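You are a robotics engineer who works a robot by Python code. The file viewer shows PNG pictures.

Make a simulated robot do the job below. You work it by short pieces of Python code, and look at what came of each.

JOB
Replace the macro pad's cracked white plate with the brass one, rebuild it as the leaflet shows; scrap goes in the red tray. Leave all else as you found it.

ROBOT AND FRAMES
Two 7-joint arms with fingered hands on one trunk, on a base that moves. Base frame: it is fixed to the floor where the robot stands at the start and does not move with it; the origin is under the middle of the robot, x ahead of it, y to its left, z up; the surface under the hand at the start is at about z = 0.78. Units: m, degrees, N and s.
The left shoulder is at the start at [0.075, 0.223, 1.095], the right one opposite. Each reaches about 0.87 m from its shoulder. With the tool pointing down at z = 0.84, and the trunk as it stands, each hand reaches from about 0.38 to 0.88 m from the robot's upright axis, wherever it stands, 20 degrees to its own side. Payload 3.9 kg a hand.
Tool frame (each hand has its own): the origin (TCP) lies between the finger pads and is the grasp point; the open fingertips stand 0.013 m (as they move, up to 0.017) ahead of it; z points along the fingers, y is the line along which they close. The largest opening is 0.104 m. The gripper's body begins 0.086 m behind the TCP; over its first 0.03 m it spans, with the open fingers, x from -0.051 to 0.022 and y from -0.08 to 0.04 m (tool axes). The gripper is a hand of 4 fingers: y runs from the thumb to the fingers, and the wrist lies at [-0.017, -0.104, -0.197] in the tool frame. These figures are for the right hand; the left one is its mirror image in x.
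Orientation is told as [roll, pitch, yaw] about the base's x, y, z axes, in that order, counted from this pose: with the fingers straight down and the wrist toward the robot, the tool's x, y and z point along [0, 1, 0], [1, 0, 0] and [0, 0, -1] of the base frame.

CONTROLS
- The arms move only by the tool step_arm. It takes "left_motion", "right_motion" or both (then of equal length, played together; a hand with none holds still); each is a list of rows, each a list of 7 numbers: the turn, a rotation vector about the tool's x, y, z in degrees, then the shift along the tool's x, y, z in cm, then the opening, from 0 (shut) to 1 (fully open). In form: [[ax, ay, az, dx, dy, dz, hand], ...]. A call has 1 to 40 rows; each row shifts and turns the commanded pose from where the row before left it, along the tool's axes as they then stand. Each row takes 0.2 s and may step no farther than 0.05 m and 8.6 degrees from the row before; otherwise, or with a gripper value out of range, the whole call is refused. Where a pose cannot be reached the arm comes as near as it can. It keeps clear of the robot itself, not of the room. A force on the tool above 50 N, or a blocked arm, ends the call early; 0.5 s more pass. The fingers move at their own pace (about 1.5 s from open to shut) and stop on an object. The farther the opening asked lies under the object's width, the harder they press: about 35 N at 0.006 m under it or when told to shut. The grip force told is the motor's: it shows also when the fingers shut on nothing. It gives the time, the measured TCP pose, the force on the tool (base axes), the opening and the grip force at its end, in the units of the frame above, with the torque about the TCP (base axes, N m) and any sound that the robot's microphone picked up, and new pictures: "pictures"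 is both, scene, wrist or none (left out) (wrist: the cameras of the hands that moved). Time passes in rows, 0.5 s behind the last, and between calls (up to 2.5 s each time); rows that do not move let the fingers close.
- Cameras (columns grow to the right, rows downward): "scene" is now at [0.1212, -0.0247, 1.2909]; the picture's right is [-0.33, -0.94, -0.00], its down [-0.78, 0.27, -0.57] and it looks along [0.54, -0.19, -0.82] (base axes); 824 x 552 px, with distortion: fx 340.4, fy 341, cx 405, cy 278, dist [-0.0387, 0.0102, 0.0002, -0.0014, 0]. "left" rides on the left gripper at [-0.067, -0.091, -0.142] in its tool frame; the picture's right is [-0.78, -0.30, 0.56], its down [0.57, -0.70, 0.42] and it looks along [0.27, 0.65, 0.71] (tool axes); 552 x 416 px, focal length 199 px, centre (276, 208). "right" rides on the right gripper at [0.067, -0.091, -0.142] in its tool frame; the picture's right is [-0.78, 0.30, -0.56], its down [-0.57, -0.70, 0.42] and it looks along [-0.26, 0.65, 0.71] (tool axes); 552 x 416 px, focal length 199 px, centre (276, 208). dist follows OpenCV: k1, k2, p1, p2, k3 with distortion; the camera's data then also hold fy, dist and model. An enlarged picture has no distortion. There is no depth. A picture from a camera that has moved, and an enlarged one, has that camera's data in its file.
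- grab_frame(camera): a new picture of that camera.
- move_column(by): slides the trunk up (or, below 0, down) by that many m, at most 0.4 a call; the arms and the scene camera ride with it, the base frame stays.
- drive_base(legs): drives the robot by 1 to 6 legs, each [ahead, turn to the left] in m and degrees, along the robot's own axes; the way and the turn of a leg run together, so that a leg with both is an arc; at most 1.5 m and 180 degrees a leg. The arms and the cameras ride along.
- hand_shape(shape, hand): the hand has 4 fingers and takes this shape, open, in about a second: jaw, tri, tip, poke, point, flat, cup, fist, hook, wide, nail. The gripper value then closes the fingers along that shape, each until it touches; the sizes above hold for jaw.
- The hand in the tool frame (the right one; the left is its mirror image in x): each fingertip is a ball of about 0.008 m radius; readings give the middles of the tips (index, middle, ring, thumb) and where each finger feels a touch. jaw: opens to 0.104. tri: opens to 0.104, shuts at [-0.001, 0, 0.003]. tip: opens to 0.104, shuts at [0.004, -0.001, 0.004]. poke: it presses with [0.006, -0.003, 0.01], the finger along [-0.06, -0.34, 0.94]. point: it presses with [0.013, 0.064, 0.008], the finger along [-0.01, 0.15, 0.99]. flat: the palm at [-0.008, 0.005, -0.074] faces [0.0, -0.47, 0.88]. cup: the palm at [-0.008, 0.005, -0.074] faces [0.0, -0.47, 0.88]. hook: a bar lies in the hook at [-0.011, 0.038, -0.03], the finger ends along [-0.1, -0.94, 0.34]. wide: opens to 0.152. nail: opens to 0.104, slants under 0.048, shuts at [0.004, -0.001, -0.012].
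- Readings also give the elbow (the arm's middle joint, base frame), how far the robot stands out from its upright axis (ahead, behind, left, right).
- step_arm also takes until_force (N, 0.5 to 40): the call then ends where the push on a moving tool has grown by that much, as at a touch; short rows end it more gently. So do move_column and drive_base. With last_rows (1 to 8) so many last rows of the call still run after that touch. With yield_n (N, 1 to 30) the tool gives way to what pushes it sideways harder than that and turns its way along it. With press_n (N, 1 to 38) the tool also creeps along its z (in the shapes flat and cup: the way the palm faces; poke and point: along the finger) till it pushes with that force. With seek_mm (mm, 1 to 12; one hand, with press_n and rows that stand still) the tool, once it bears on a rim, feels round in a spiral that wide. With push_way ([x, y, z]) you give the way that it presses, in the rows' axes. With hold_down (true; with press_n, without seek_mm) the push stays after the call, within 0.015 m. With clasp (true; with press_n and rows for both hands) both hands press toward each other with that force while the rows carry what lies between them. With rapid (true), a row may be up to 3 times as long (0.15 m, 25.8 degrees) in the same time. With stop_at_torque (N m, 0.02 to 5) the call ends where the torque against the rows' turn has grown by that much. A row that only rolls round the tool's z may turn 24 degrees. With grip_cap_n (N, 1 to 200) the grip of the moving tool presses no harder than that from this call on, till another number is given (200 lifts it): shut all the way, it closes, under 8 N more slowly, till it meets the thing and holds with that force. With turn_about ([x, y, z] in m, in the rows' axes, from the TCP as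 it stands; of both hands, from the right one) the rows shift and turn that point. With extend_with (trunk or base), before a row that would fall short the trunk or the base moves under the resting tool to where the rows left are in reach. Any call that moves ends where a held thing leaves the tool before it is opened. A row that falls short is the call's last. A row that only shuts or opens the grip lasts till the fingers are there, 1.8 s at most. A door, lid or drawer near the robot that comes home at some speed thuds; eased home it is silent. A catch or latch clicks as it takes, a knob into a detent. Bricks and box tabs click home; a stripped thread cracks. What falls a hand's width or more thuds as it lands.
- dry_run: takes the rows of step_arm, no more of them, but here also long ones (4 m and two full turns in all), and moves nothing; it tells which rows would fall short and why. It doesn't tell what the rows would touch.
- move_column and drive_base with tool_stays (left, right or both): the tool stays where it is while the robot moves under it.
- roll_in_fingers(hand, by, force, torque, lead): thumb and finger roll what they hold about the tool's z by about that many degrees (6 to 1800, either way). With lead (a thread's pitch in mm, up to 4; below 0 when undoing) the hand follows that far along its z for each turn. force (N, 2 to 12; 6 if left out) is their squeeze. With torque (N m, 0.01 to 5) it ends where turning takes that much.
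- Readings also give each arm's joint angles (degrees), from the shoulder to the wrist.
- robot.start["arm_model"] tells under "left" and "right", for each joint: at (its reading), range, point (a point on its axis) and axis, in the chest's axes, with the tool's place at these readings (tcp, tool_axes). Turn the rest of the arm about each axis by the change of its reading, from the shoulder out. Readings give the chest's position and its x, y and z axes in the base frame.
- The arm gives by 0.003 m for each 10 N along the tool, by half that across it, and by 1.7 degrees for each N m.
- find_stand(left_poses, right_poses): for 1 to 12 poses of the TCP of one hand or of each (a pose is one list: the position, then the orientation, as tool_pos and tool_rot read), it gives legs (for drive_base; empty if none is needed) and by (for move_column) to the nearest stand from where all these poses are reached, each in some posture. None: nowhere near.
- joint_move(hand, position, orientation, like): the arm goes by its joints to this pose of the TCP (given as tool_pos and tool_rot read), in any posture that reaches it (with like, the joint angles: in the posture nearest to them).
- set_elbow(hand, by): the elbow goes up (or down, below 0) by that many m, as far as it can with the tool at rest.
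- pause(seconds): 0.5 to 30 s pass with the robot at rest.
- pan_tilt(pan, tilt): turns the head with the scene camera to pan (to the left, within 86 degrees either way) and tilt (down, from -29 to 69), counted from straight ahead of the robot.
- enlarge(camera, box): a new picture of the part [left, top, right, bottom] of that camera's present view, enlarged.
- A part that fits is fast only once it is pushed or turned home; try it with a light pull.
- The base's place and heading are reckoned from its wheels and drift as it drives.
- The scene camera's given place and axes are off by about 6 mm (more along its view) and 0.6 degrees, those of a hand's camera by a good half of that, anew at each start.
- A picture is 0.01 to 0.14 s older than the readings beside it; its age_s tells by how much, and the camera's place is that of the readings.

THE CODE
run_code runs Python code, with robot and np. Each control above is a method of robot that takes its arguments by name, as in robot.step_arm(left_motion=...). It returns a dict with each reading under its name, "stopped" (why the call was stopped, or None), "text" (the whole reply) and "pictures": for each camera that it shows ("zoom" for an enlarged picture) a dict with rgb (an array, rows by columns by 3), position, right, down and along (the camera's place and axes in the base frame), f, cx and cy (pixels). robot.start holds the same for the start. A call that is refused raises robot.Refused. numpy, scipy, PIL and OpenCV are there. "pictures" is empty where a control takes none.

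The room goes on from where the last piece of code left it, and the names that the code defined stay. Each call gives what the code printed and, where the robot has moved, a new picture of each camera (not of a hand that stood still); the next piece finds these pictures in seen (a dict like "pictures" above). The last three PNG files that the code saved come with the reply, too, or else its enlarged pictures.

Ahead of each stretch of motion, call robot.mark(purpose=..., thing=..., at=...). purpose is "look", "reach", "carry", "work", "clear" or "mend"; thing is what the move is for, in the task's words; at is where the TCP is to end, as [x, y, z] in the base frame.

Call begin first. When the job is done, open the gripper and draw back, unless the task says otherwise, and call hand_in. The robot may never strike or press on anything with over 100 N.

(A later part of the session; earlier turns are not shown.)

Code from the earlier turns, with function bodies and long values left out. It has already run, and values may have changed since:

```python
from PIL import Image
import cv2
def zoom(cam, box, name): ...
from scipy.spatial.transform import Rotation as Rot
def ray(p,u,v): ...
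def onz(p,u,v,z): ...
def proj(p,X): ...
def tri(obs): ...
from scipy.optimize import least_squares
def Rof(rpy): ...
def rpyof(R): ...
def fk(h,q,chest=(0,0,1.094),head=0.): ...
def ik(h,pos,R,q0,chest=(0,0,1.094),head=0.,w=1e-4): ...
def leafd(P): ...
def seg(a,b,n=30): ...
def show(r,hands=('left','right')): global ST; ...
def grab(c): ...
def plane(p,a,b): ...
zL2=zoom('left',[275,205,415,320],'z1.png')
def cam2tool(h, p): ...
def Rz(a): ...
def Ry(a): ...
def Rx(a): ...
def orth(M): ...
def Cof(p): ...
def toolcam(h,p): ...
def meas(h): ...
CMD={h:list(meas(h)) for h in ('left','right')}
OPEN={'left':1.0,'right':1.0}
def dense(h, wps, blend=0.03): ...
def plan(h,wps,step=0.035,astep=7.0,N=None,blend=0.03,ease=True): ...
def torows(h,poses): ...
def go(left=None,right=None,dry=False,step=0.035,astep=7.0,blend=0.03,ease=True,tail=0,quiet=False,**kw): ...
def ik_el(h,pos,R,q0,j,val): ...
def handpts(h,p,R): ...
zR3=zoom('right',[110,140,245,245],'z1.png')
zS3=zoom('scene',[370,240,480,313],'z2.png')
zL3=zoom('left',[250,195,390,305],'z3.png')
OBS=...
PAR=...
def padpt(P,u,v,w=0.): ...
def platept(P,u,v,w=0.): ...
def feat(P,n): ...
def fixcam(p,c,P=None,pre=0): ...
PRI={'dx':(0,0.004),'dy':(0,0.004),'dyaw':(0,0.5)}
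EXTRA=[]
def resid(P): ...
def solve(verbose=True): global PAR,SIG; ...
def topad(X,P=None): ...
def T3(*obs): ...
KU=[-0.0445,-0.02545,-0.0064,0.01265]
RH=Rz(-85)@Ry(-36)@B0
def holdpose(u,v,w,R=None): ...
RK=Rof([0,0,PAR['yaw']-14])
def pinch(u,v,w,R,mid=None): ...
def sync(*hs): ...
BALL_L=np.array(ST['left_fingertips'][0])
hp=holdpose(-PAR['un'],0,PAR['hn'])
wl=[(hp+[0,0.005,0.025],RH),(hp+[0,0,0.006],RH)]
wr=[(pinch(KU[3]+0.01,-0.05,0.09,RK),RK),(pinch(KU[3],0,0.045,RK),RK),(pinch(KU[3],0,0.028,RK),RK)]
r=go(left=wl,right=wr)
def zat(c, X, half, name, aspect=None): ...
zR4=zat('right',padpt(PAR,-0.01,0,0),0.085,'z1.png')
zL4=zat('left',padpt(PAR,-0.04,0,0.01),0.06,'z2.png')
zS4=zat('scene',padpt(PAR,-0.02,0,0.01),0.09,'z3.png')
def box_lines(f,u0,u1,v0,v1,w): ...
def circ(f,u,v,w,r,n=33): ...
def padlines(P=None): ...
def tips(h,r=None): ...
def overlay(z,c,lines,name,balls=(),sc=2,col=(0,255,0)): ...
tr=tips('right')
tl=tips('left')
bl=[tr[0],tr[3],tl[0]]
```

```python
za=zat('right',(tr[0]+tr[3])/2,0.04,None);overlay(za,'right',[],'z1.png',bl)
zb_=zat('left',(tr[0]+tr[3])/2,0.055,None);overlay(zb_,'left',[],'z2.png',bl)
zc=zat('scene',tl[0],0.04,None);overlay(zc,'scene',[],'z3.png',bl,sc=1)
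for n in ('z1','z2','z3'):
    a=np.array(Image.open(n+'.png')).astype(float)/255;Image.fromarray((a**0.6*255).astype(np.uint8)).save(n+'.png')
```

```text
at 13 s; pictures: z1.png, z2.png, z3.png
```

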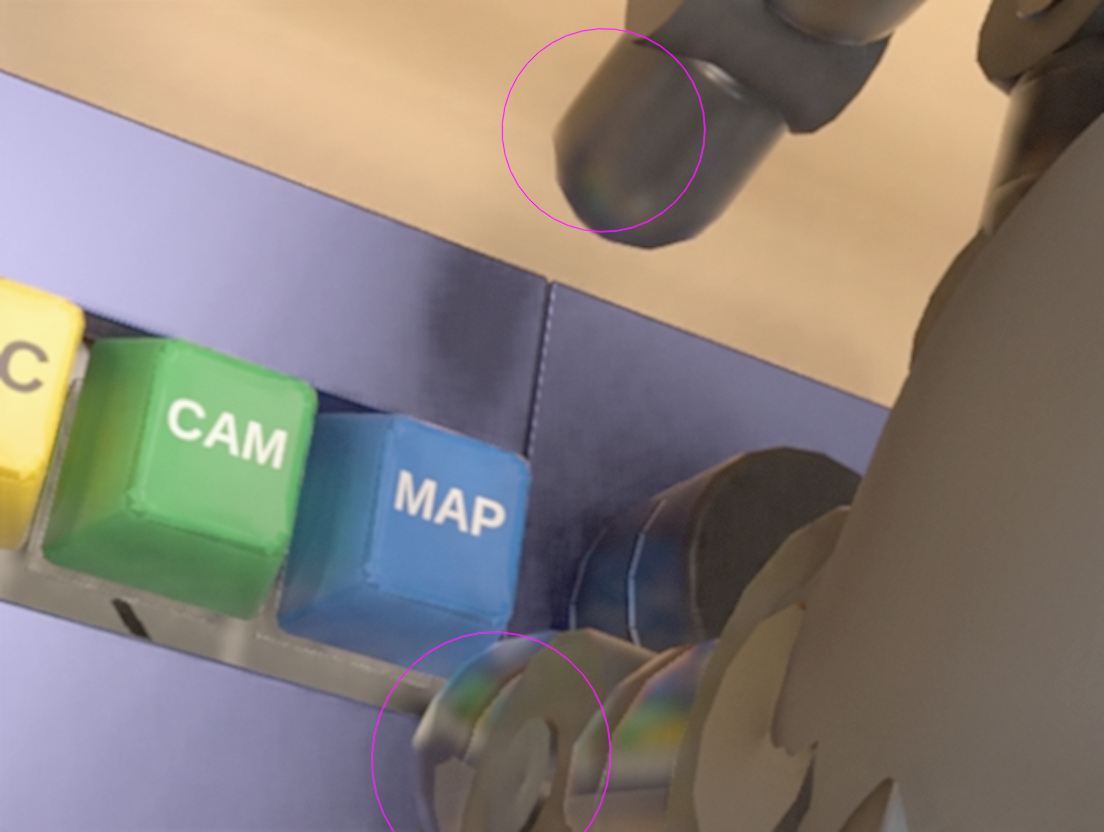

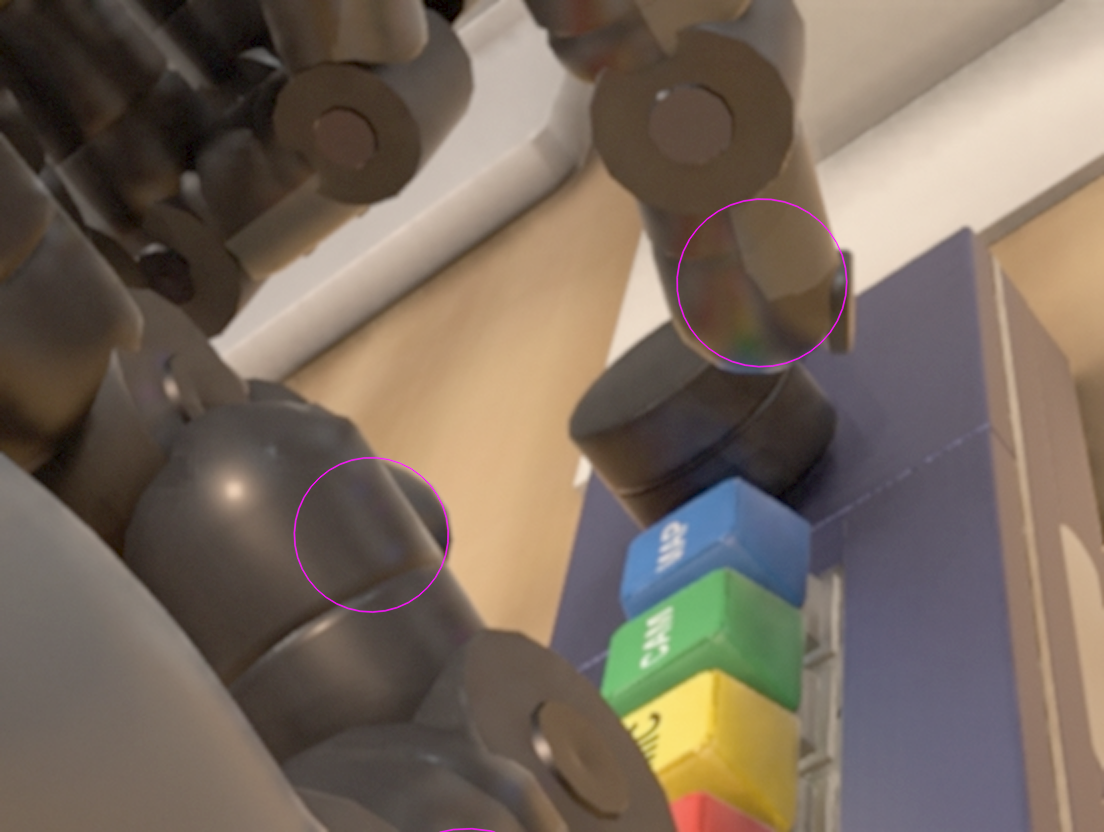

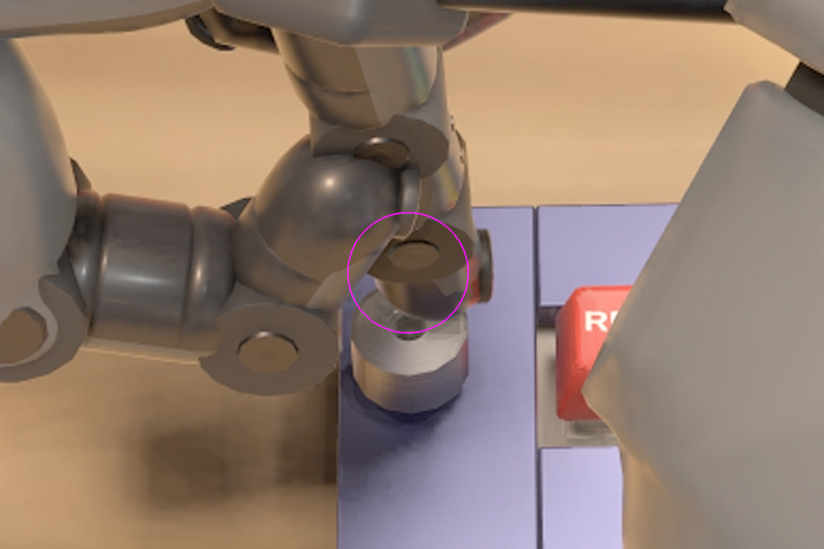

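```python
h2=lambda u,v:(u/2-0.5,v/2-0.5)
OBS+=[('right',0,zR4,dict(BLs=h2(316,153),FLs=h2(165,533),BRs=h2(773,326)),1.2),
('left',0,zL4,dict(FL=h2(862,646),FLs=h2(843,454)),2.),
('left',0,zb_,dict(FR=h2(972,227),FRs=h2(991,428)),2.5),
('right',0,za,dict(BRs=h2(551,282)),2.),
('scene',0,zS4,dict(FL=(121,411),FLs=(246,410),BLs=(244,195),FLb=(126,464)),1.5)]
def ptobs(c,z,X,uv,smm):
    X=np.array(X)
    def f(P):
        q=fixcam(z,c,P);d=(X-q['position'])@q['along']
        return (proj(q,X)[0]-np.array(uv))*d/z['f']*1000/smm
    return f
EXTRA[:]=[ptobs('right',za,tr[0],(321,80),0.4),ptobs('right',za,tr[3],(264,376),0.4),ptobs('left',zb_,tr[3],(379,145),0.4),ptobs('scene',zc,tl[0],(429,268),0.4)]
solve()
print([f(PAR).round(1) for f in EXTRA])
def rep():
    for c,pre,p,ob,s in OBS:
        q=fixcam(p,c,PAR,pre);n=list(ob);X=np.array([feat(PAR,k) for k in n]);d=((X-q['position'])@q['along'])[:,None]
        e=(proj(q,X)-np.array([ob[k] for k in n])-0.5)*d/p['f']*1000
        print(c,pre,'mean mm',e.mean(0).round(2),'sd',e.std(0).round(2))
rep()
```

```text
rms 1.0084512696437198 cx=496.48(0.26) cy=-86.28(0.32) yaw=-2.78(0.09) zt=803.53(0.39) L=166.05(0.24) W=57.44(0.16) un=73.24(0.14) hn=12.44(0.29) u1=-56.14(0.16) u2=24.36(0.17) uk=41.72(0.20) hk=18.39(0.48) hb=21.11(0.28) px=693.73(0.78) py=-273.45(0.50) pyaw=-2.68(0.15) pz=796.92(0.74) dx=-0.23(0.27) dy=1.42(0.65) dyaw=-0.16(0.07) scene0=-3.30(1.67) scene1=-6.29(1.66) scene2=-5.84(0.98) scene3=-0.13(0.14) scene4=-0.15(0.14) scene5=-0.32(0.09) left0=0.48(0.47) left1=-0.65(0.67) left2=-3.85(0.47) left3=-0.31(0.10) left4=-0.00(0.09) left5=0.21(0.06) right0=1.34(0.42) right1=-0.33(0.47) right2=-1.24(0.58) right3=-0.37(0.09) right4=0.20(0.08) right5=0.24(0.08)
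[array([-2.1, -3.5]), array([-0.6,  3.4]), array([ 1.2, -3.2]), array([-4.4,  0.4])]
scene 1 mean mm [ 0.07 -0.05] sd [0.14 0.37]
left 1 mean mm [-0.25  0.05] sd [0.36 0.7 ]
right 1 mean mm [-0.78  0.07] sd [0.89 0.87]
left 0 mean mm [-0.38 -0.05] sd [0.51 0.58]
scene 0 mean mm [-0.01 -0.09] sd [0.23 0.17]
right 0 mean mm [0.2  0.21] sd [0.41 0.43]
left 0 mean mm [0.46 0.13] sd [0.56 0.5 ]
scene 1 mean mm [ 0.12 -0.01] sd [0.33 0.38]
right 1 mean mm [-0.04 -0.39] sd [0.34 0.37]
left 1 mean mm [ 0.14 -0.28] sd [0.19 0.49]
left 0 mean mm [0.13 0.44] sd [0.73 0.29]
right 0 mean mm [ 0.22 -0.09] sd [0.22 0.13]
left 0 mean mm [-0.1 -0. ] sd [0.02 0.01]
left 0 mean mm [-0.47 -0.68] sd [0.06 0.12]
right 0 mean mm [-0.21 -0.12] sd [0. 0.]
scene 0 mean mm [-0.08  0.27] sd [0.04 0.19]
at 13 s; pictures: none, as the robot has not moved
```

```python
KU=[(PAR['u1']+PAR['u2'])/2+0.01905*(i-1.5) for i in range(4)];print(KU)
sync()
hp=holdpose(-PAR['un'],0,PAR['hn'])+[0,0.0018,0]
MID=np.array([0.0038,-0.0008,0.0033])
robot.mark(purpose='reach',thing='blue keycap',at=pinch(KU[3],0,0.0135,RK).tolist())
r=go(left=[(hp+[0,0,0.001],RH)],right=[(pinch(KU[3],0,0.0135,RK),RK)],step=0.008)
robot.mark(purpose='work',thing='hold the macro pad down',at=hp.tolist())
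r=robot.step_arm(left_motion=[[0,0,0,0,0,0,1]]*6,press_n=15,hold_down=True);show(r);print(r['text'])
def look(X,half=0.045,cams=('right','left'),lines=None,balls=True,gam=0.75):
    out=[]
    bl=[]
    if balls:
        t=tips('right');bl=[t[0],t[3]]
    for i,c in enumerate(cams):
        z=zat(c,X,half,None);out.append(z)
        zz=dict(z);zz['rgb']=((z['rgb']/255.)**gam*255).astype(np.uint8)
        overlay(zz,c,lines or [],f'z{i+1}.png',bl,sc=2 if c!='scene' else 1)
    return out
Z=look(padpt(PAR,KU[3]-0.01,0,0.006),0.05,('right','left'),padlines())
z=zat('scene',padpt(PAR,-0.06,0,0),0.05,None);overlay(z,'scene',padlines(),'z3.png',sc=1)
```

```text
[np.float64(-0.04446344857521095), np.float64(-0.025413448575210947), np.float64(-0.006363448575210947), np.float64(0.012686551424789055)]
left cam-derived [ 0.5083 -0.0233  0.83  ] [  0.37 -35.97 -85.08] minus aim mm [ 2.09 -1.31 -0.73] reading minus cam [-1.57  1.69  0.31]
right cam-derived [ 0.494  -0.1043  0.8194] [ -0.25  -0.23 -16.69] minus aim mm [-1.57 -1.47 -0.97] reading minus cam [0.35 1.59 1.45]
t=14.6 stopped=None
 left: pos [0.5067, -0.0216, 0.8303] rot [0.3, -36.0, -85.1] F [0.3, -0.1, -0.2] T [-0.03, -0.01, -0.02] w 0.0002 gf 0.0 elbow [0.1652, 0.2698, 0.9026] q [-10.8, 18.0, 11.6, 116.3, 85.3, -71.9, -64.0]
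 right: pos [0.4943, -0.1027, 0.8208] rot [-0.3, -0.3, -16.8] F [0.5, 0.1, 0.4] T [0.01, -0.02, 0.02] w 0.0334 gf 0.0 elbow [0.1444, -0.3279, 0.9694] q [42.1, 11.7, -68.7, 96.1, 7.5, -84.3, 72.5]
 extra {"left joints allow a turn about the tool's z of": [160.0, -60.0], "right joints allow a turn about the tool's z of": [50.0, -160.0]}
t=16.3 stopped=None
 left: pos [0.5076, -0.0221, 0.8272] rot [0.5, -36.0, -85.2] F [-0.5, 4.4, 11.5] T [0.14, 0.09, 0.0] w 0.0002 gf 0.1 elbow [0.1665, 0.2669, 0.9002] q [-10.5, 17.9, 11.2, 115.2, 85.2, -71.5, -64.9]
 right: pos [0.494, -0.1032, 0.8208] rot [-0.3, -0.4, -16.8] F [-0.5, 0.1, -0.1] T [-0.04, 0.0, -0.03] w 0.0334 gf 0.0 elbow [0.1444, -0.3279, 0.9694] q [42.1, 11.7, -68.7, 96.0, 7.5, -84.2, 72.5]
 extra {'left_mean force': [-0.64, 3.62, 10.33], 'left_still pressing with': 15, 'left_touch': [[-0.0061, -0.0109, 0.0044], None, None, None], 'right_mean force': [-0.1, 0.04, 0.01], "left joints allow a turn about the tool's z of": [160.0, -60.0]}
clock: 16.3
left_tool_pos: [0.5076, -0.0221, 0.8272]
left_tool_rot: [0.5, -36.0, -85.2]
left_wrist_force: [-0.5, 4.4, 11.5]
left_mean force: [-0.64, 3.62, 10.33]
left_still pressing with: 15
left_torque: [0.14, 0.09, 0.0]
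left_gripper_width: 0.0002
left_grasp_force: 0.1
left_shape: poke
left_fingertips: [[-0.0057, -0.0079, 0.0], [0.0105, -0.0041, -0.0444], [0.0297, -0.0075, -0.0535], [-0.0172, -0.002, -0.0338]]
left_touch: [[-0.0061, -0.0109, 0.0044], -, -, -]
left_joint angles: [-10.5, 17.9, 11.2, 115.2, 85.2, -71.5, -64.9]
left_elbow: [0.1665, 0.2669, 0.9002]
right_tool_pos: [0.494, -0.1032, 0.8208]
right_tool_rot: [-0.3, -0.4, -16.8]
right_wrist_force: [-0.5, 0.1, -0.1]
right_mean force: [-0.1, 0.04, 0.01]
right_torque: [-0.04, 0.0, -0.03]
right_gripper_width: 0.0334
right_grasp_force: 0.0
right_shape: tip
right_fingertips: [[0.0093, 0.0234, 0.0034], [-0.0112, -0.0027, -0.046], [-0.0304, -0.0068, -0.054], [-0.0006, -0.0254, 0.0033]]
right_joint angles: [42.1, 11.7, -68.7, 96.0, 7.5, -84.2, 72.5]
right_elbow: [0.1444, -0.3279, 0.9694]
left joints allow a turn about the tool's z of: [160.0, -60.0]
trunk travel left (down, up): [-0.627, 0.313]
robot x, y, heading: [-0.0164, 0.0025, -26.3]
stands out: [0.549, 0.235, 0.442, 0.301]
chest position: [-0.0133, 0.0036, 1.1743]
chest axes: [[0.8967, -0.4426, 0.0013], [0.4426, 0.8967, -0.0002], [-0.0011, 0.0007, 1.0]]
head pan, tilt: [21.9, 56.0]
at 16 s; pictures: scene, right, left, z1.png, z2.png, z3.png
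```

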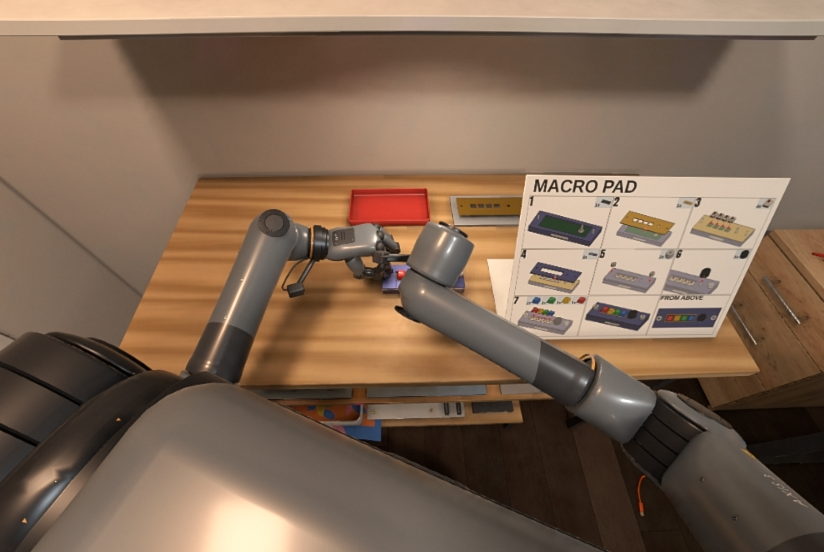

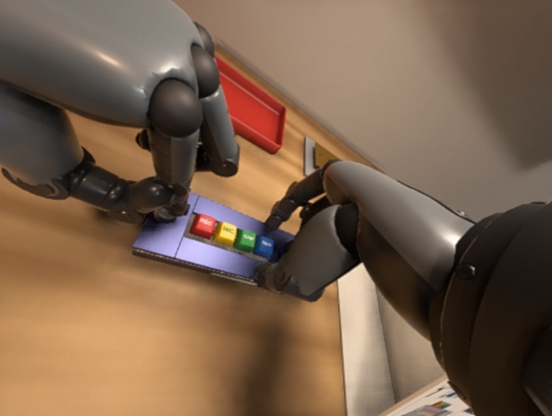

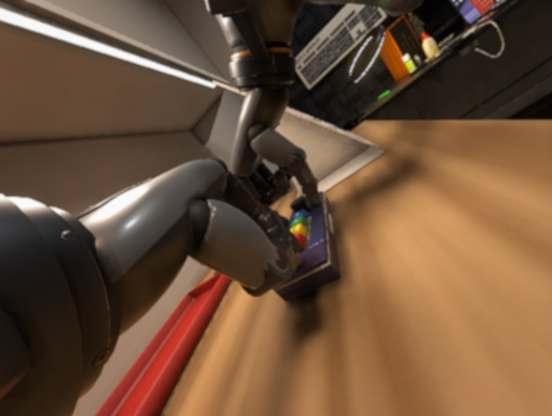

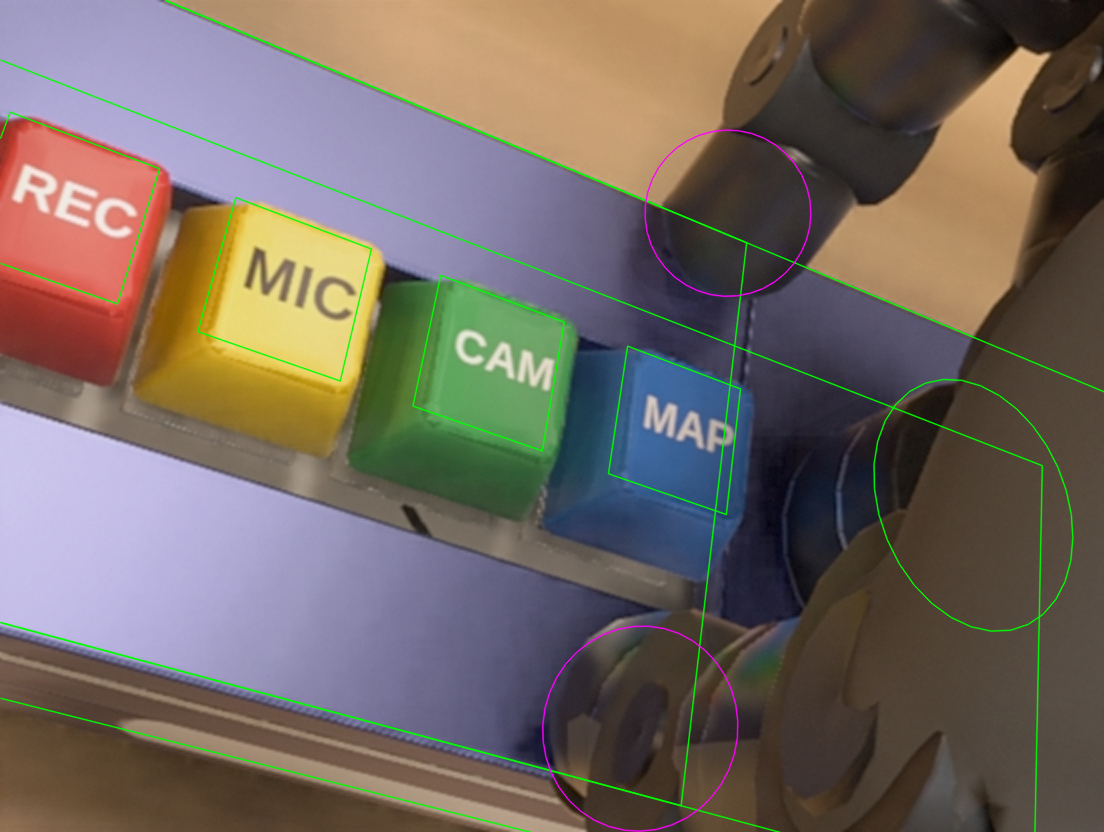

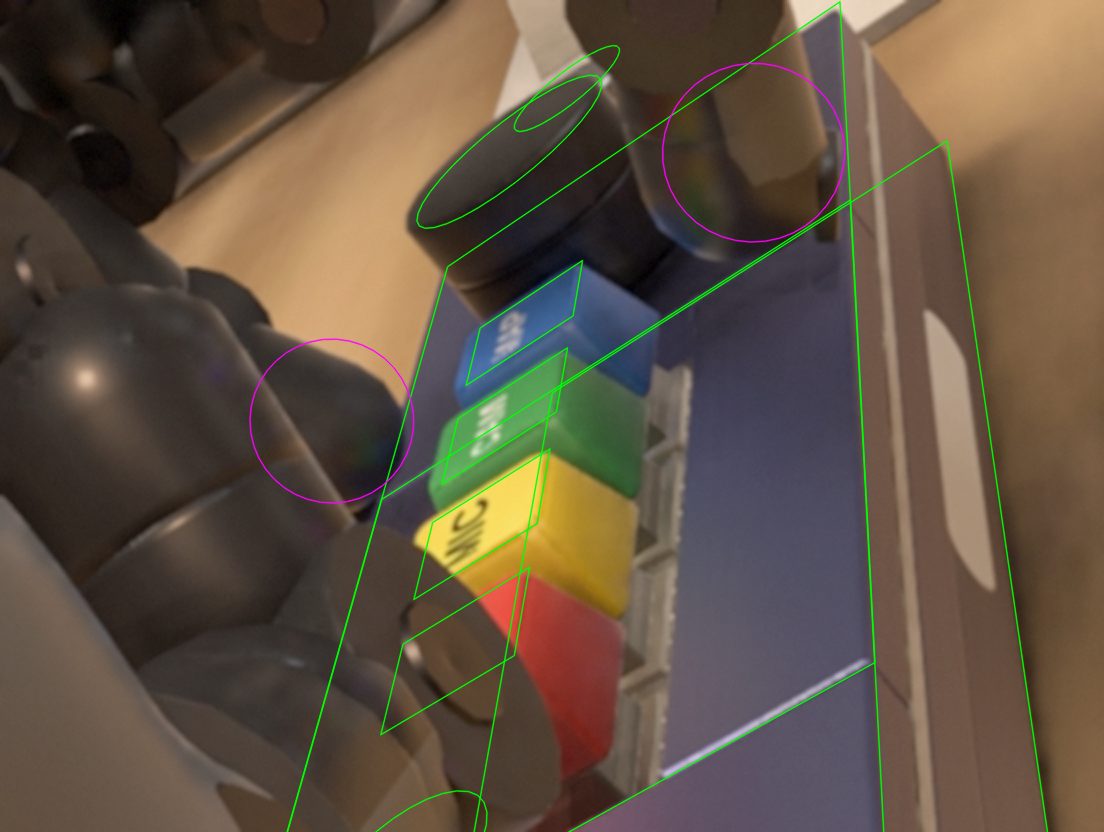

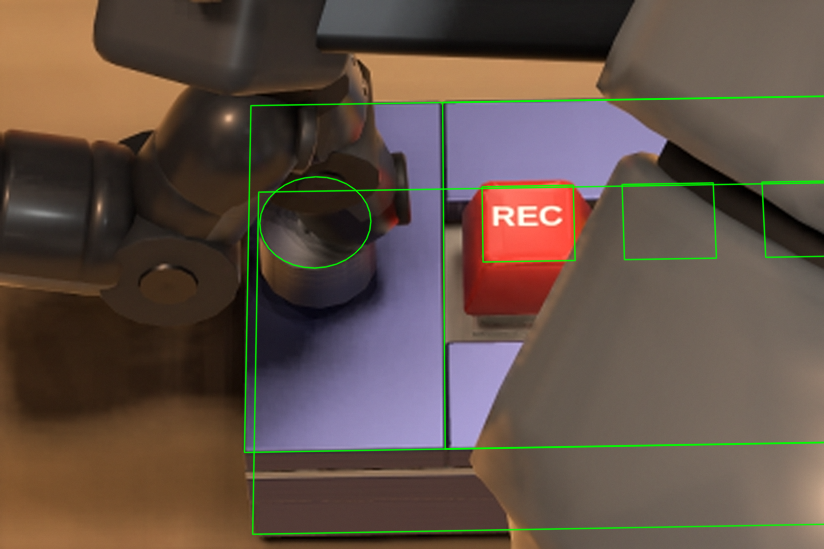

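```python
from scipy.ndimage import map_coordinates, gaussian_filter1d, gaussian_filter
def campose(q,x):
    # x: shift (mm, base axes) and turn (deg, base axes, about point x0)
    Rm=Rot.from_rotvec(x[3:6],degrees=True).as_matrix();x0=q.get('pivot',q['position'])
    o=dict(q);o.update(position=x0+Rm@(q['position']-x0)+np.array(x[:3])/1000,right=Rm@q['right'],down=Rm@q['down'],along=Rm@q['along']);return o
def find_edges(z,q,A,B,kind,rmm=1.5,ds=0.0012,minq=None):
    img=z.setdefault('_f',np.sqrt(z['rgb'].astype(float)/255))
    n=max(3,int(np.linalg.norm(B-A)/ds));X=A+np.linspace(0.04,0.96,n)[:,None]*(B-A)
    uv=proj(q,X);t=proj(q,X+(B-A)*1e-3)-uv;t/=np.linalg.norm(t,axis=1)[:,None];nr=np.stack([-t[:,1],t[:,0]],1)
    d=(X-q['position'])@q['along'];ppm=q['f']/d/1000;H,Wd=img.shape[:2];out=[]
    for i in range(n):
        r=rmm*ppm[i]+2
        if d[i]<0.02 or not(r+3<uv[i,0]<Wd-r-3 and r+3<uv[i,1]<H-r-3): continue
        s=np.arange(-r-3,r+3.01,0.25);a=np.linspace(-1,1,7)*max(2,0.5*ppm[i])
        Pp=uv[i]+s[:,None,None]*nr[i]+a[None,:,None]*t[i]-0.5
        pr=np.stack([map_coordinates(img[...,k],[Pp[...,1],Pp[...,0]],order=1,mode='nearest').mean(1) for k in range(3)],1)
        if kind=='line':
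            g=np.abs(gaussian_filter1d(pr.mean(1),max(1.2,0.25*ppm[i])*4,order=2))
        elif kind=='bright':
            g=-gaussian_filter1d(pr.mean(1),max(1.2,0.5*ppm[i])*4,order=2)
        else:
            G=gaussian_filter1d(pr,4.0,order=1,axis=0)
            g=np.linalg.norm(G,axis=1) if kind=='edge' else (G@np.array(kind))
        g=g.copy();g[np.abs(s)>r]=0;k=int(np.argmax(g))
        if g[k]<=0 or abs(s[k])>=r-0.3: continue
        den=g[k-1]-2*g[k]+g[k+1];off=0.5*(g[k-1]-g[k+1])/den if den<0 else 0
        out.append((X[i],uv[i]+(s[k]+0.25*off)*nr[i],nr[i],ppm[i],g[k],(s[k]+0.25*off)/ppm[i]))
    if len(out)<3: return []
    # keep the points that lie on one straight line
    T=np.array([(o[0]-A)@(B-A) for o in out])/((B-A)@(B-A));E=np.array([o[5] for o in out]);G=np.array([o[4] for o in out]);best=None
    Lm=np.linalg.norm(B-A)*1000
    for sl in np.linspace(-0.02,0.02,17)*Lm:
        e=E-sl*T;M=np.abs(e[:,None]-e[None])<0.13;scr=M@np.sqrt(G);j=np.argmax(scr)
        if best is None or scr[j]>best[0]: best=(scr[j],M[j])
    return [o for o,m in zip(out,best[1]) if m] if best[1].sum()>=3 else []
def track(z,c,segs,name=None,srot=0.15,spos=2.0,pivot=None,r0=2.2,verbose=True,x0=None):
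    q0=fixcam(z,c)
    if pivot is not None: q0['pivot']=np.array(pivot)
    x=np.zeros(6) if x0 is None else np.array(x0,float)
    for rmm in (r0,1.0,0.7):
        q=campose(q0,x);Es=[find_edges(z,q,A,B,k,rmm) for A,B,k in segs]
        E=[e for l in Es for e in l];Wt=np.array([1/np.sqrt(max(1,len(l)/4)) for l in Es for e in l])
        X=np.array([e[0] for e in E]);U=np.array([e[1] for e in E]);Nn=np.array([e[2] for e in E]);ppm=np.array([e[3] for e in E])
        f=lambda x:np.r_[((proj(campose(q0,x),X)-U)*Nn).sum(1)/ppm/0.2*Wt,x[:3]/spos,x[3:]/srot]
        s=least_squares(f,x,loss='soft_l1',f_scale=0.7);x=s.x
    sd=np.sqrt(np.diag(np.linalg.inv(s.jac.T@s.jac)));q=campose(q0,x)
    if verbose:
        res=((proj(q,X)-U)*Nn).sum(1)/ppm;i=0;o=[]
        for l in Es: o.append(f"{len(l)}:{res[i:i+len(l)].mean():.2f}" if l else '-');i+=len(l)
        print(c,'shift',x[:3].round(2),'+-',sd[:3].round(2),'turn',x[3:].round(2),'|',' '.join(o))
    if name:
        im=cv2.resize(z['rgb'],None,fx=2,fy=2,interpolation=cv2.INTER_CUBIC).copy()
        for A,B,k in segs: cv2.polylines(im,[np.round((proj(q,np.array([A,B]))*2-0.5)*16).astype(np.int32)],False,(0,255,0),1,cv2.LINE_AA,4)
        for u in U: cv2.circle(im,tuple(np.round((u*2-0.5)*16).astype(int).tolist()),24,(255,0,0),-1,cv2.LINE_AA,4)
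        Image.fromarray(im).save(name)
    return x,q,Es
GM=dict(wv=0.0122,ws=-0.0054)
def frame_segs(P=None,G=None):
    P=P or PAR;G=G or GM;f=lambda u,v,w=0:padpt(P,u,v,w);L,W=P['L']/2,P['W']/2;u1,u2=P['u1'],P['u2'];wv=G['wv']
    return [(f(-L,W),f(L,W),'edge'),(f(-L,-W),f(L,-W),'edge'),(f(-L,-W),f(-L,W),'edge'),(f(L,-W),f(L,W),'edge'),
      (f(u1,-W),f(u1,-wv),'line'),(f(u1,wv),f(u1,W),'line'),(f(u2,-W),f(u2,-wv),'line'),(f(u2,wv),f(u2,W),'line'),
      (f(u1,-wv),f(u2,-wv),'edge'),(f(u1,wv),f(u2,wv),'edge'),(f(-L,-W,G['ws']),f(L,-W,G['ws']),'bright')]
zR5=zat('right',padpt(PAR,-0.025,0,0),0.075,None)
x,q,Es=track(zR5,'right',frame_segs(),'z1.png',pivot=padpt(PAR,0,0))
x,q,Es=track(zR4,'right',frame_segs(),'z2.png',pivot=padpt(PAR,0,0))
x,q,Es=track(zS3,'scene',frame_segs(),'z3.png',pivot=padpt(PAR,0,0))
for z,c in ((zR3,'right'),(zL2,'left'),(zL3,'left'),(zL4,'left')): track(z,c,frame_segs(),pivot=padpt(PAR,0,0))
```

```text
right shift [ 0.75  0.73 -0.91] +- [0.12 0.07 0.27] turn [-0.42  0.11 -0.19] | 69:-0.14 78:-0.08 16:0.15 - 13:-0.11 13:-0.26 4:1.04 9:0.09 51:0.26 39:0.65 86:-0.41
right shift [ 0.03 -0.08  0.84] +- [0.09 0.06 0.23] turn [-0.91  1.49 -0.18] | 98:0.15 72:0.03 6:-0.03 8:0.92 13:0.03 13:-0.02 6:0.09 13:-0.49 56:0.42 46:-0.05 134:-0.44
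scene shift [ 0.27 -0.05 -0.29] +- [0.29 0.06 0.42] turn [-0.06  0.11 -0.08] | 122:0.18 123:0.06 44:0.07 37:-0.09 13:-0.17 13:-0.08 13:0.08 13:0.21 65:0.29 14:-0.32 136:-0.31
right shift [ 0.43 -0.31 -1.4 ] +- [0.15 0.06 0.23] turn [0.12 0.18 0.04] | 138:0.23 123:-0.05 37:0.09 36:-0.11 13:-0.16 13:-0.15 13:0.15 13:0.19 66:0.39 16:-0.44 137:-0.25
left shift [ 0.18  0.01 -1.18] +- [0.11 0.06 0.25] turn [ 0.09 -0.03 -0.02] | 131:0.09 133:-0.01 25:0.09 40:-0.12 12:-0.22 10:-0.12 13:0.11 13:0.22 65:0.47 43:-0.17 137:-0.29
left shift [ 0.81 -3.22 -2.85] +- [0.25 0.72 0.37] turn [-0.17 -0.17  0.38] | 87:-0.09 32:-1.27 40:0.08 22:-0.26 13:-0.24 9:-0.11 13:0.42 10:0.46 58:0.43 30:0.10 138:0.07
left shift [ 1.21 -3.57 -2.04] +- [0.31 1.18 0.54] turn [-0.25  0.62  0.23] | 51:-0.45 60:-0.21 14:0.05 8:-0.79 10:-0.06 3:-0.52 10:0.35 6:0.18 28:0.65 18:1.10 97:-0.12
at 16 s; pictures: z1.png, z2.png, z3.png
```

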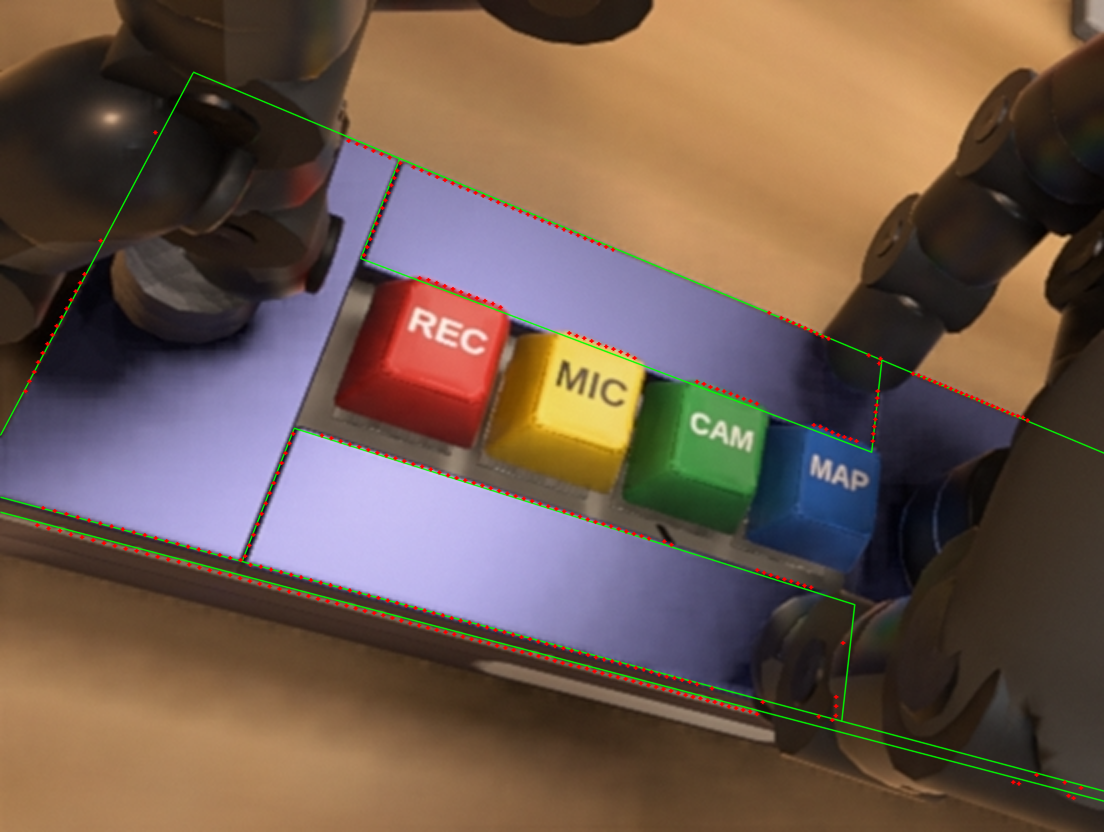

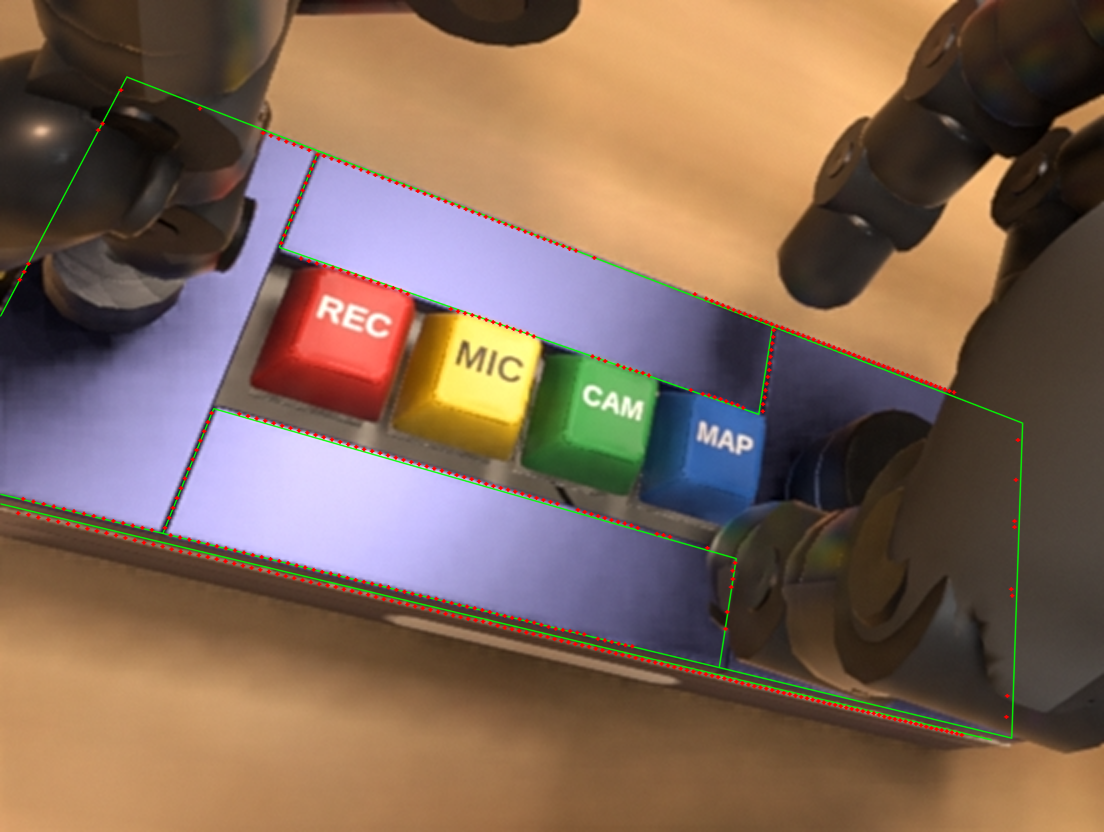

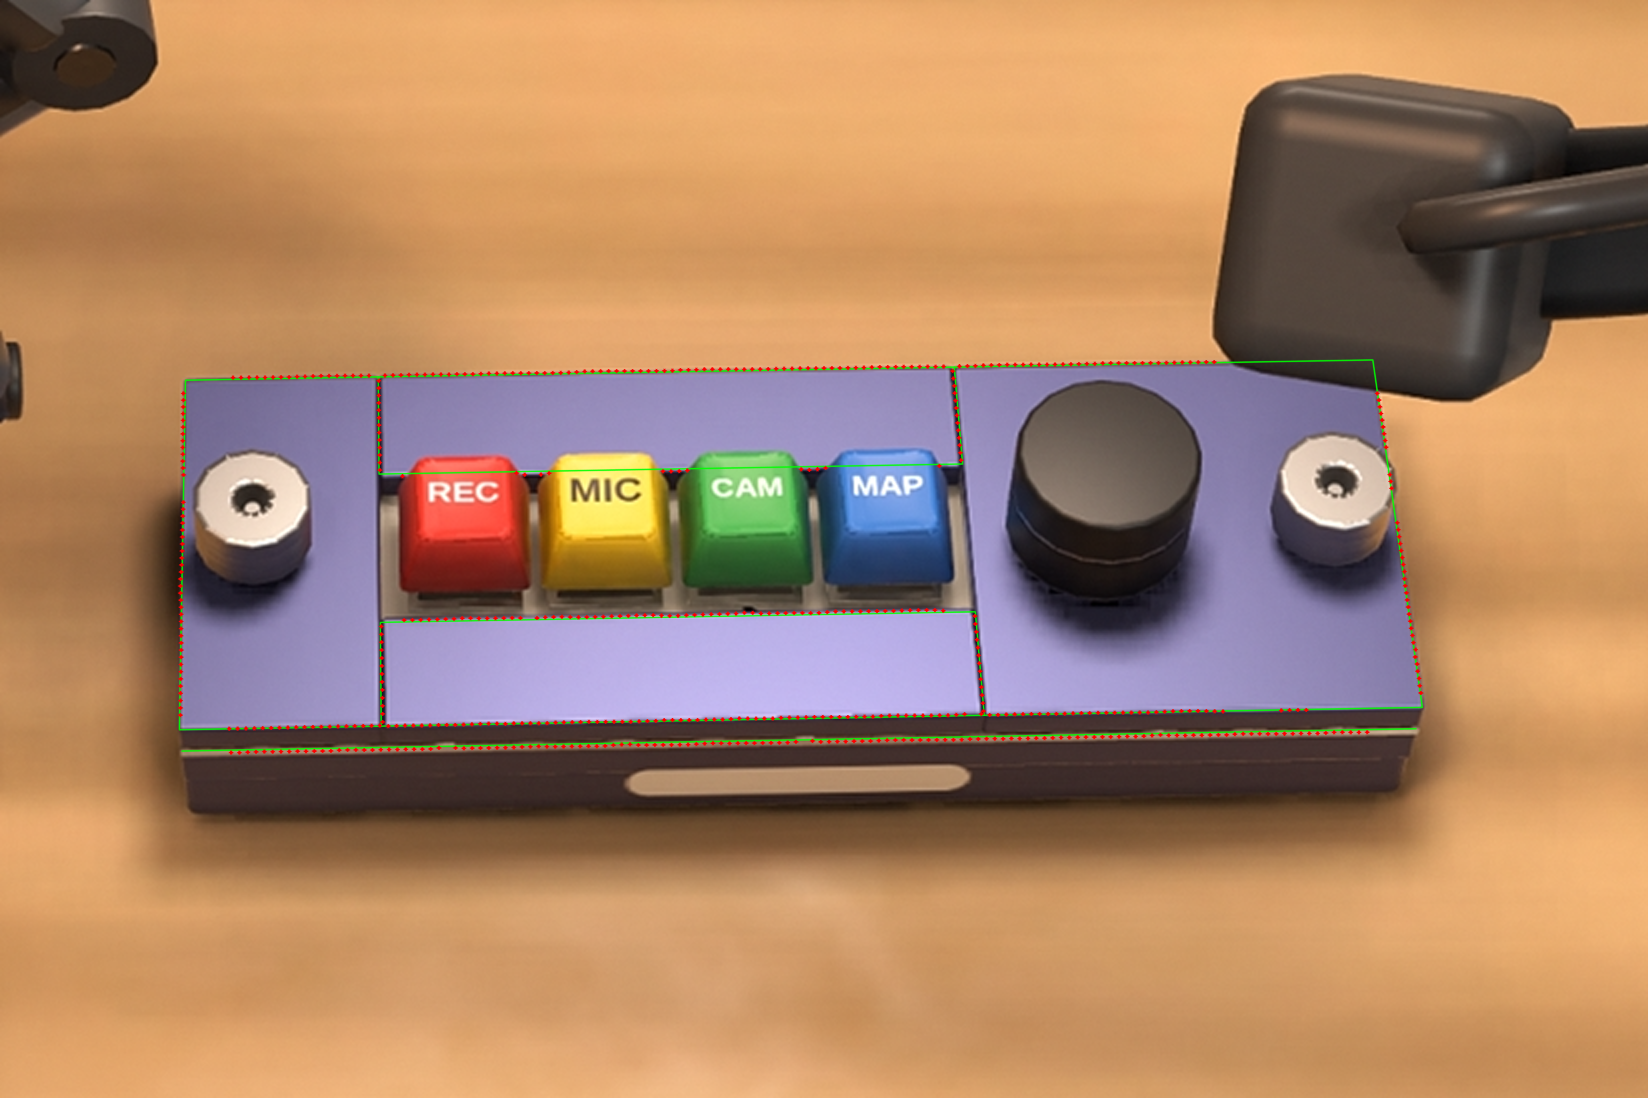

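```python
def rob(e,c=1.0): return np.sign(e)*np.sqrt(2*c*c*(np.sqrt(1+(e/c)**2)-1))
def track(z,c,segs,name=None,srot=0.15,spos=1.2,pivot=None,r0=2.2,verbose=True,x0=None):
    q0=fixcam(z,c)
    if pivot is not None: q0['pivot']=np.array(pivot)
    x=np.zeros(6) if x0 is None else np.array(x0,float)
    for rmm in (r0,1.0,0.7):
        q=campose(q0,x);Es=[find_edges(z,q,A,B,k,rmm) for A,B,k in segs]
        E=[e for l in Es for e in l];Wt=np.array([1/np.sqrt(max(1,len(l)/2)) for l in Es for e in l])*np.array([min(1,len(l)/8) for l in Es for e in l])
        X=np.array([e[0] for e in E]);U=np.array([e[1] for e in E]);Nn=np.array([e[2] for e in E]);ppm=np.array([e[3] for e in E])
        f=lambda x:np.r_[rob(((proj(campose(q0,x),X)-U)*Nn).sum(1)/ppm/0.15)*Wt,x[:3]/spos,x[3:]/srot]
        s=least_squares(f,x);x=s.x
    sd=np.sqrt(np.diag(np.linalg.inv(s.jac.T@s.jac)));q=campose(q0,x)
    if verbose:
        res=((proj(q,X)-U)*Nn).sum(1)/ppm;i=0;o=[]
        for l in Es: o.append(f"{len(l)}:{res[i:i+len(l)].mean():.2f}" if l else '-');i+=len(l)
        print(c,'shift',x[:3].round(2),'+-',sd[:3].round(2),'turn',x[3:].round(2),'|',' '.join(o))
    if name:
        sc=1 if c=='scene' else 2
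        im=cv2.resize(z['rgb'],None,fx=sc,fy=sc,interpolation=cv2.INTER_CUBIC).copy()
        for A,B,k in segs: cv2.polylines(im,[np.round((proj(q,np.array([A,B]))*sc-0.5)*16).astype(np.int32)],False,(0,255,0),1,cv2.LINE_AA,4)
        for u in U: cv2.circle(im,tuple(np.round((u*sc-0.5)*16).astype(int).tolist()),20,(255,0,0),-1,cv2.LINE_AA,4)
        Image.fromarray(im).save(name)
    return x,q,Es
PAR['wv']=0.0118;PAR['ws']=-0.0058
def frame_segs(P=None):
    P=P or PAR;f=lambda u,v,w=0:padpt(P,u,v,w);L,W=P['L']/2,P['W']/2;u1,u2=P['u1'],P['u2'];wv=P['wv']
    return [(f(-L,W),f(L,W),'edge'),(f(-L,-W),f(L,-W),'edge'),(f(-L,-W),f(-L,W),'edge'),(f(L,-W),f(L,W),'edge'),
      (f(u1,-W),f(u1,-wv),'line'),(f(u1,wv),f(u1,W),'line'),(f(u2,-W),f(u2,-wv),'line'),(f(u2,wv),f(u2,W),'line'),
      (f(u1,-wv),f(u2,-wv),'edge'),(f(u1,wv),f(u2,wv),'edge'),(f(-L,-W,P['ws']),f(L,-W,P['ws']),'bright')]
zL5=zat('left',padpt(PAR,-0.04,-0.01,0),0.06,None)
VIEWS=[]
for z,c,pre,skip in ((zS3,'scene',0,()),(zR3,'right',0,()),(zR4,'right',0,(2,3,9,6)),(zR5,'right',0,(3,9,6)),(zL2,'left',0,()),(zL3,'left',0,(0,1,3,9)),(zL4,'left',0,(0,1,3,5,7,9)),(zL5,'left',0,(0,1,3,5,7,9))):
    sg=frame_segs();ids=[i for i in range(len(sg)) if i not in skip]
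    x,q,Es=track(z,c,[sg[i] for i in ids],pivot=padpt(PAR,0,0),verbose=False)
    VIEWS.append(dict(z=z,c=c,E={i:(np.array([e[1] for e in l]),np.array([e[3] for e in l])) for i,l in zip(ids,Es) if len(l)>=8}))
def linedist(q,A,B,U):
    a,b=proj(q,np.array([A,B]));t=(b-a)/np.linalg.norm(b-a);return (U-a)@np.array([-t[1],t[0]])
def bigfit(spos=0.8,srot=0.12):
    global PAR
    K=list(PAR);sc=np.array([1. if ('yaw' in k or k[-1] in '345' and k[:-1] in ('scene','left','right')) else 0.001 for k in K]);n=len(K)
    piv=padpt(PAR,0,0)
    def f(x,rep=False):
        P=dict(zip(K,x[:n]*sc));r=[rob(resid(P)/2.5)];sg=frame_segs(P)
        r.append([(P[k]-m)/s for k,(m,s) in PRI.items()])
        for j,V in enumerate(VIEWS):
            d=x[n+6*j:n+6*j+6];q=fixcam(V['z'],V['c'],P);q['pivot']=piv;q=campose(q,d)
            k=0.3 if V['c']=='scene' else 1
            r.append(np.r_[d[:3]/spos/k,d[3:]/srot/k]);o=[]
            for i,(U,ppm) in V['E'].items():
                e=linedist(q,sg[i][0],sg[i][1],U)/ppm;r.append(rob(e/0.15)/np.sqrt(len(U)/2));o.append(f'{i}:{e.mean():.2f}')
            if rep: print(V['c'],d.round(2),' '.join(o))
        return np.concatenate(r)
    s=least_squares(f,np.r_[np.array([PAR[k] for k in K])/sc,np.zeros(6*len(VIEWS))]);f(s.x,True)
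    PAR=dict(zip(K,s.x[:n]*sc));sd=np.sqrt(np.diag(np.linalg.pinv(s.jac.T@s.jac)))
    print(' '.join(f"{k}={x:.2f}({d:.2f})" for k,x,d in zip(K,s.x,sd)))
PAR_old=dict(PAR)
bigfit()
```

```text
scene [ 0.03 -0.05  0.03 -0.   -0.   -0.  ] 0:-0.17 1:-0.06 2:0.04 3:-0.03 4:-0.01 5:-0.06 6:0.06 7:-0.00 8:0.09 9:0.99 10:-0.07
right [-0.05 -0.42 -0.55  0.02  0.03 -0.01] 0:-0.15 1:0.05 2:0.04 3:0.01 4:-0.04 5:-0.02 6:-0.00 7:0.01 8:0.04 9:0.12 10:-0.06
right [ 0.12 -0.11 -0.08  0.03 -0.01 -0.01] 0:-0.02 1:-0.13 4:-0.01 5:-0.00 7:0.01 8:0.06 10:0.06
right [ 0.4   1.    0.07  0.01 -0.02 -0.01] 0:0.03 1:-0.09 2:-0.08 4:0.02 5:0.06 7:-0.02 8:0.02 10:0.04
left [-0.16  0.19 -0.12  0.01  0.   -0.  ] 0:0.04 1:0.00 2:0.05 3:0.04 4:0.01 5:0.01 6:-0.02 7:-0.05 8:0.02 9:-0.15 10:0.04
left [-0.35 -0.05 -0.93  0.02 -0.    0.02] 2:-0.20 4:0.10 5:0.07 6:-0.00 7:-0.00 8:0.01 10:-0.01
left [-0.04 -0.36  0.1  -0.04 -0.    0.  ] 2:0.05 4:-0.02 6:-0.03 8:-0.21 10:0.15
left [-0.4   0.09  0.08 -0.   -0.    0.01] 2:-0.01 4:0.01 8:0.06 10:-0.05
cx=496.70(0.40) cy=-86.33(0.49) yaw=-2.69(0.12) zt=803.11(0.68) L=166.35(0.30) W=57.65(0.14) un=73.23(0.32) hn=12.23(0.64) u1=-56.00(0.11) u2=24.20(0.08) uk=41.71(0.46) hk=18.12(1.04) hb=21.03(0.62) px=693.82(1.25) py=-273.45(0.89) pyaw=-2.60(0.32) pz=796.97(1.24) dx=-0.16(0.45) dy=1.12(1.19) dyaw=-0.15(0.13) scene0=-4.34(2.10) scene1=-4.50(2.01) scene2=-5.23(1.32) scene3=0.01(0.17) scene4=-0.06(0.17) scene5=-0.33(0.12) left0=1.05(0.75) left1=0.63(0.81) left2=-2.88(0.65) left3=-0.16(0.11) left4=-0.02(0.11) left5=0.13(0.09) right0=1.10(0.63) right1=-0.09(0.72) right2=0.01(0.73) right3=-0.31(0.13) right4=0.14(0.10) right5=0.22(0.10) wv=11.80(0.06) ws=-6.10(0.16)
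at 16 s; pictures: 121_zoom.png
```

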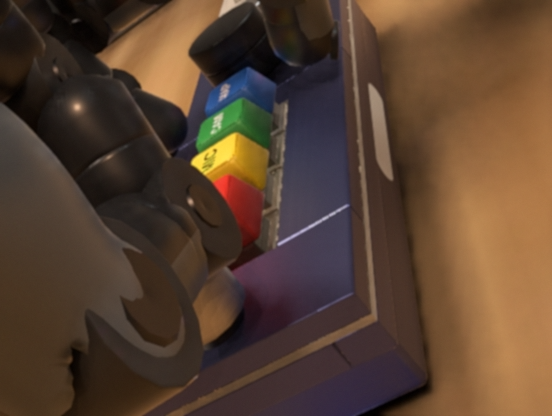

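```python
import time
_rng=np.random.default_rng(0)
def kabsch(A,Bq):
    a,b=A.mean(0),Bq.mean(0);R=orth((Bq-b).T@(A-a));return b-R@a,R
def cmdpose(h,r=None,far=0.3):
    r=r or ST;F=np.array(r[h+'_fingertips']);A=[];Bq=[]
    for d in ([1,0,0],[-1,0,0],[0,1,0],[0,-1,0],[0,0,-1],[0,0,0],[0,0,0],[0,0,0]):
        s=np.array(d)*far+_rng.uniform(-0.002,0.002,3)
        o=robot.dry_run(**{h+'_motion':[[0,0,0,*(s*100).tolist(),float(OPEN[h])]]})
        A.append(F+s);Bq.append(np.array(o[h+' fingertips at the last pose, as now bent (base frame)']))
    A=np.concatenate(A);Bq=np.concatenate(Bq);p,R=kabsch(A,Bq)
    return p,R,np.std(A@R.T+p-Bq)*1000
t0=time.time()
for k in range(2):
    p,R,e=cmdpose('right');print(p.round(5),rpyof(R).round(3),e,time.time()-t0)
print(CMD['right'][0],rpyof(CMD['right'][1]))
p,R,e=cmdpose('left');print(p.round(5),rpyof(R).round(3),e,time.time()-t0)
```

```text
[ 0.4938 -0.1034  0.8194] [ -0.062  -0.095 -16.919] 0.4039373533739367 2.901952028274536
[ 0.4938 -0.1035  0.8195] [ -0.081  -0.113 -16.943] 0.3905522261788899 4.187600374221802
[ 0.4955 -0.1028  0.8203] [  0.       0.     -16.8342]
[ 0.5074 -0.0244  0.8212] [  0.318 -36.223 -84.942] 0.3708608301241304 5.291677474975586
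at 16 s; pictures: scene
```

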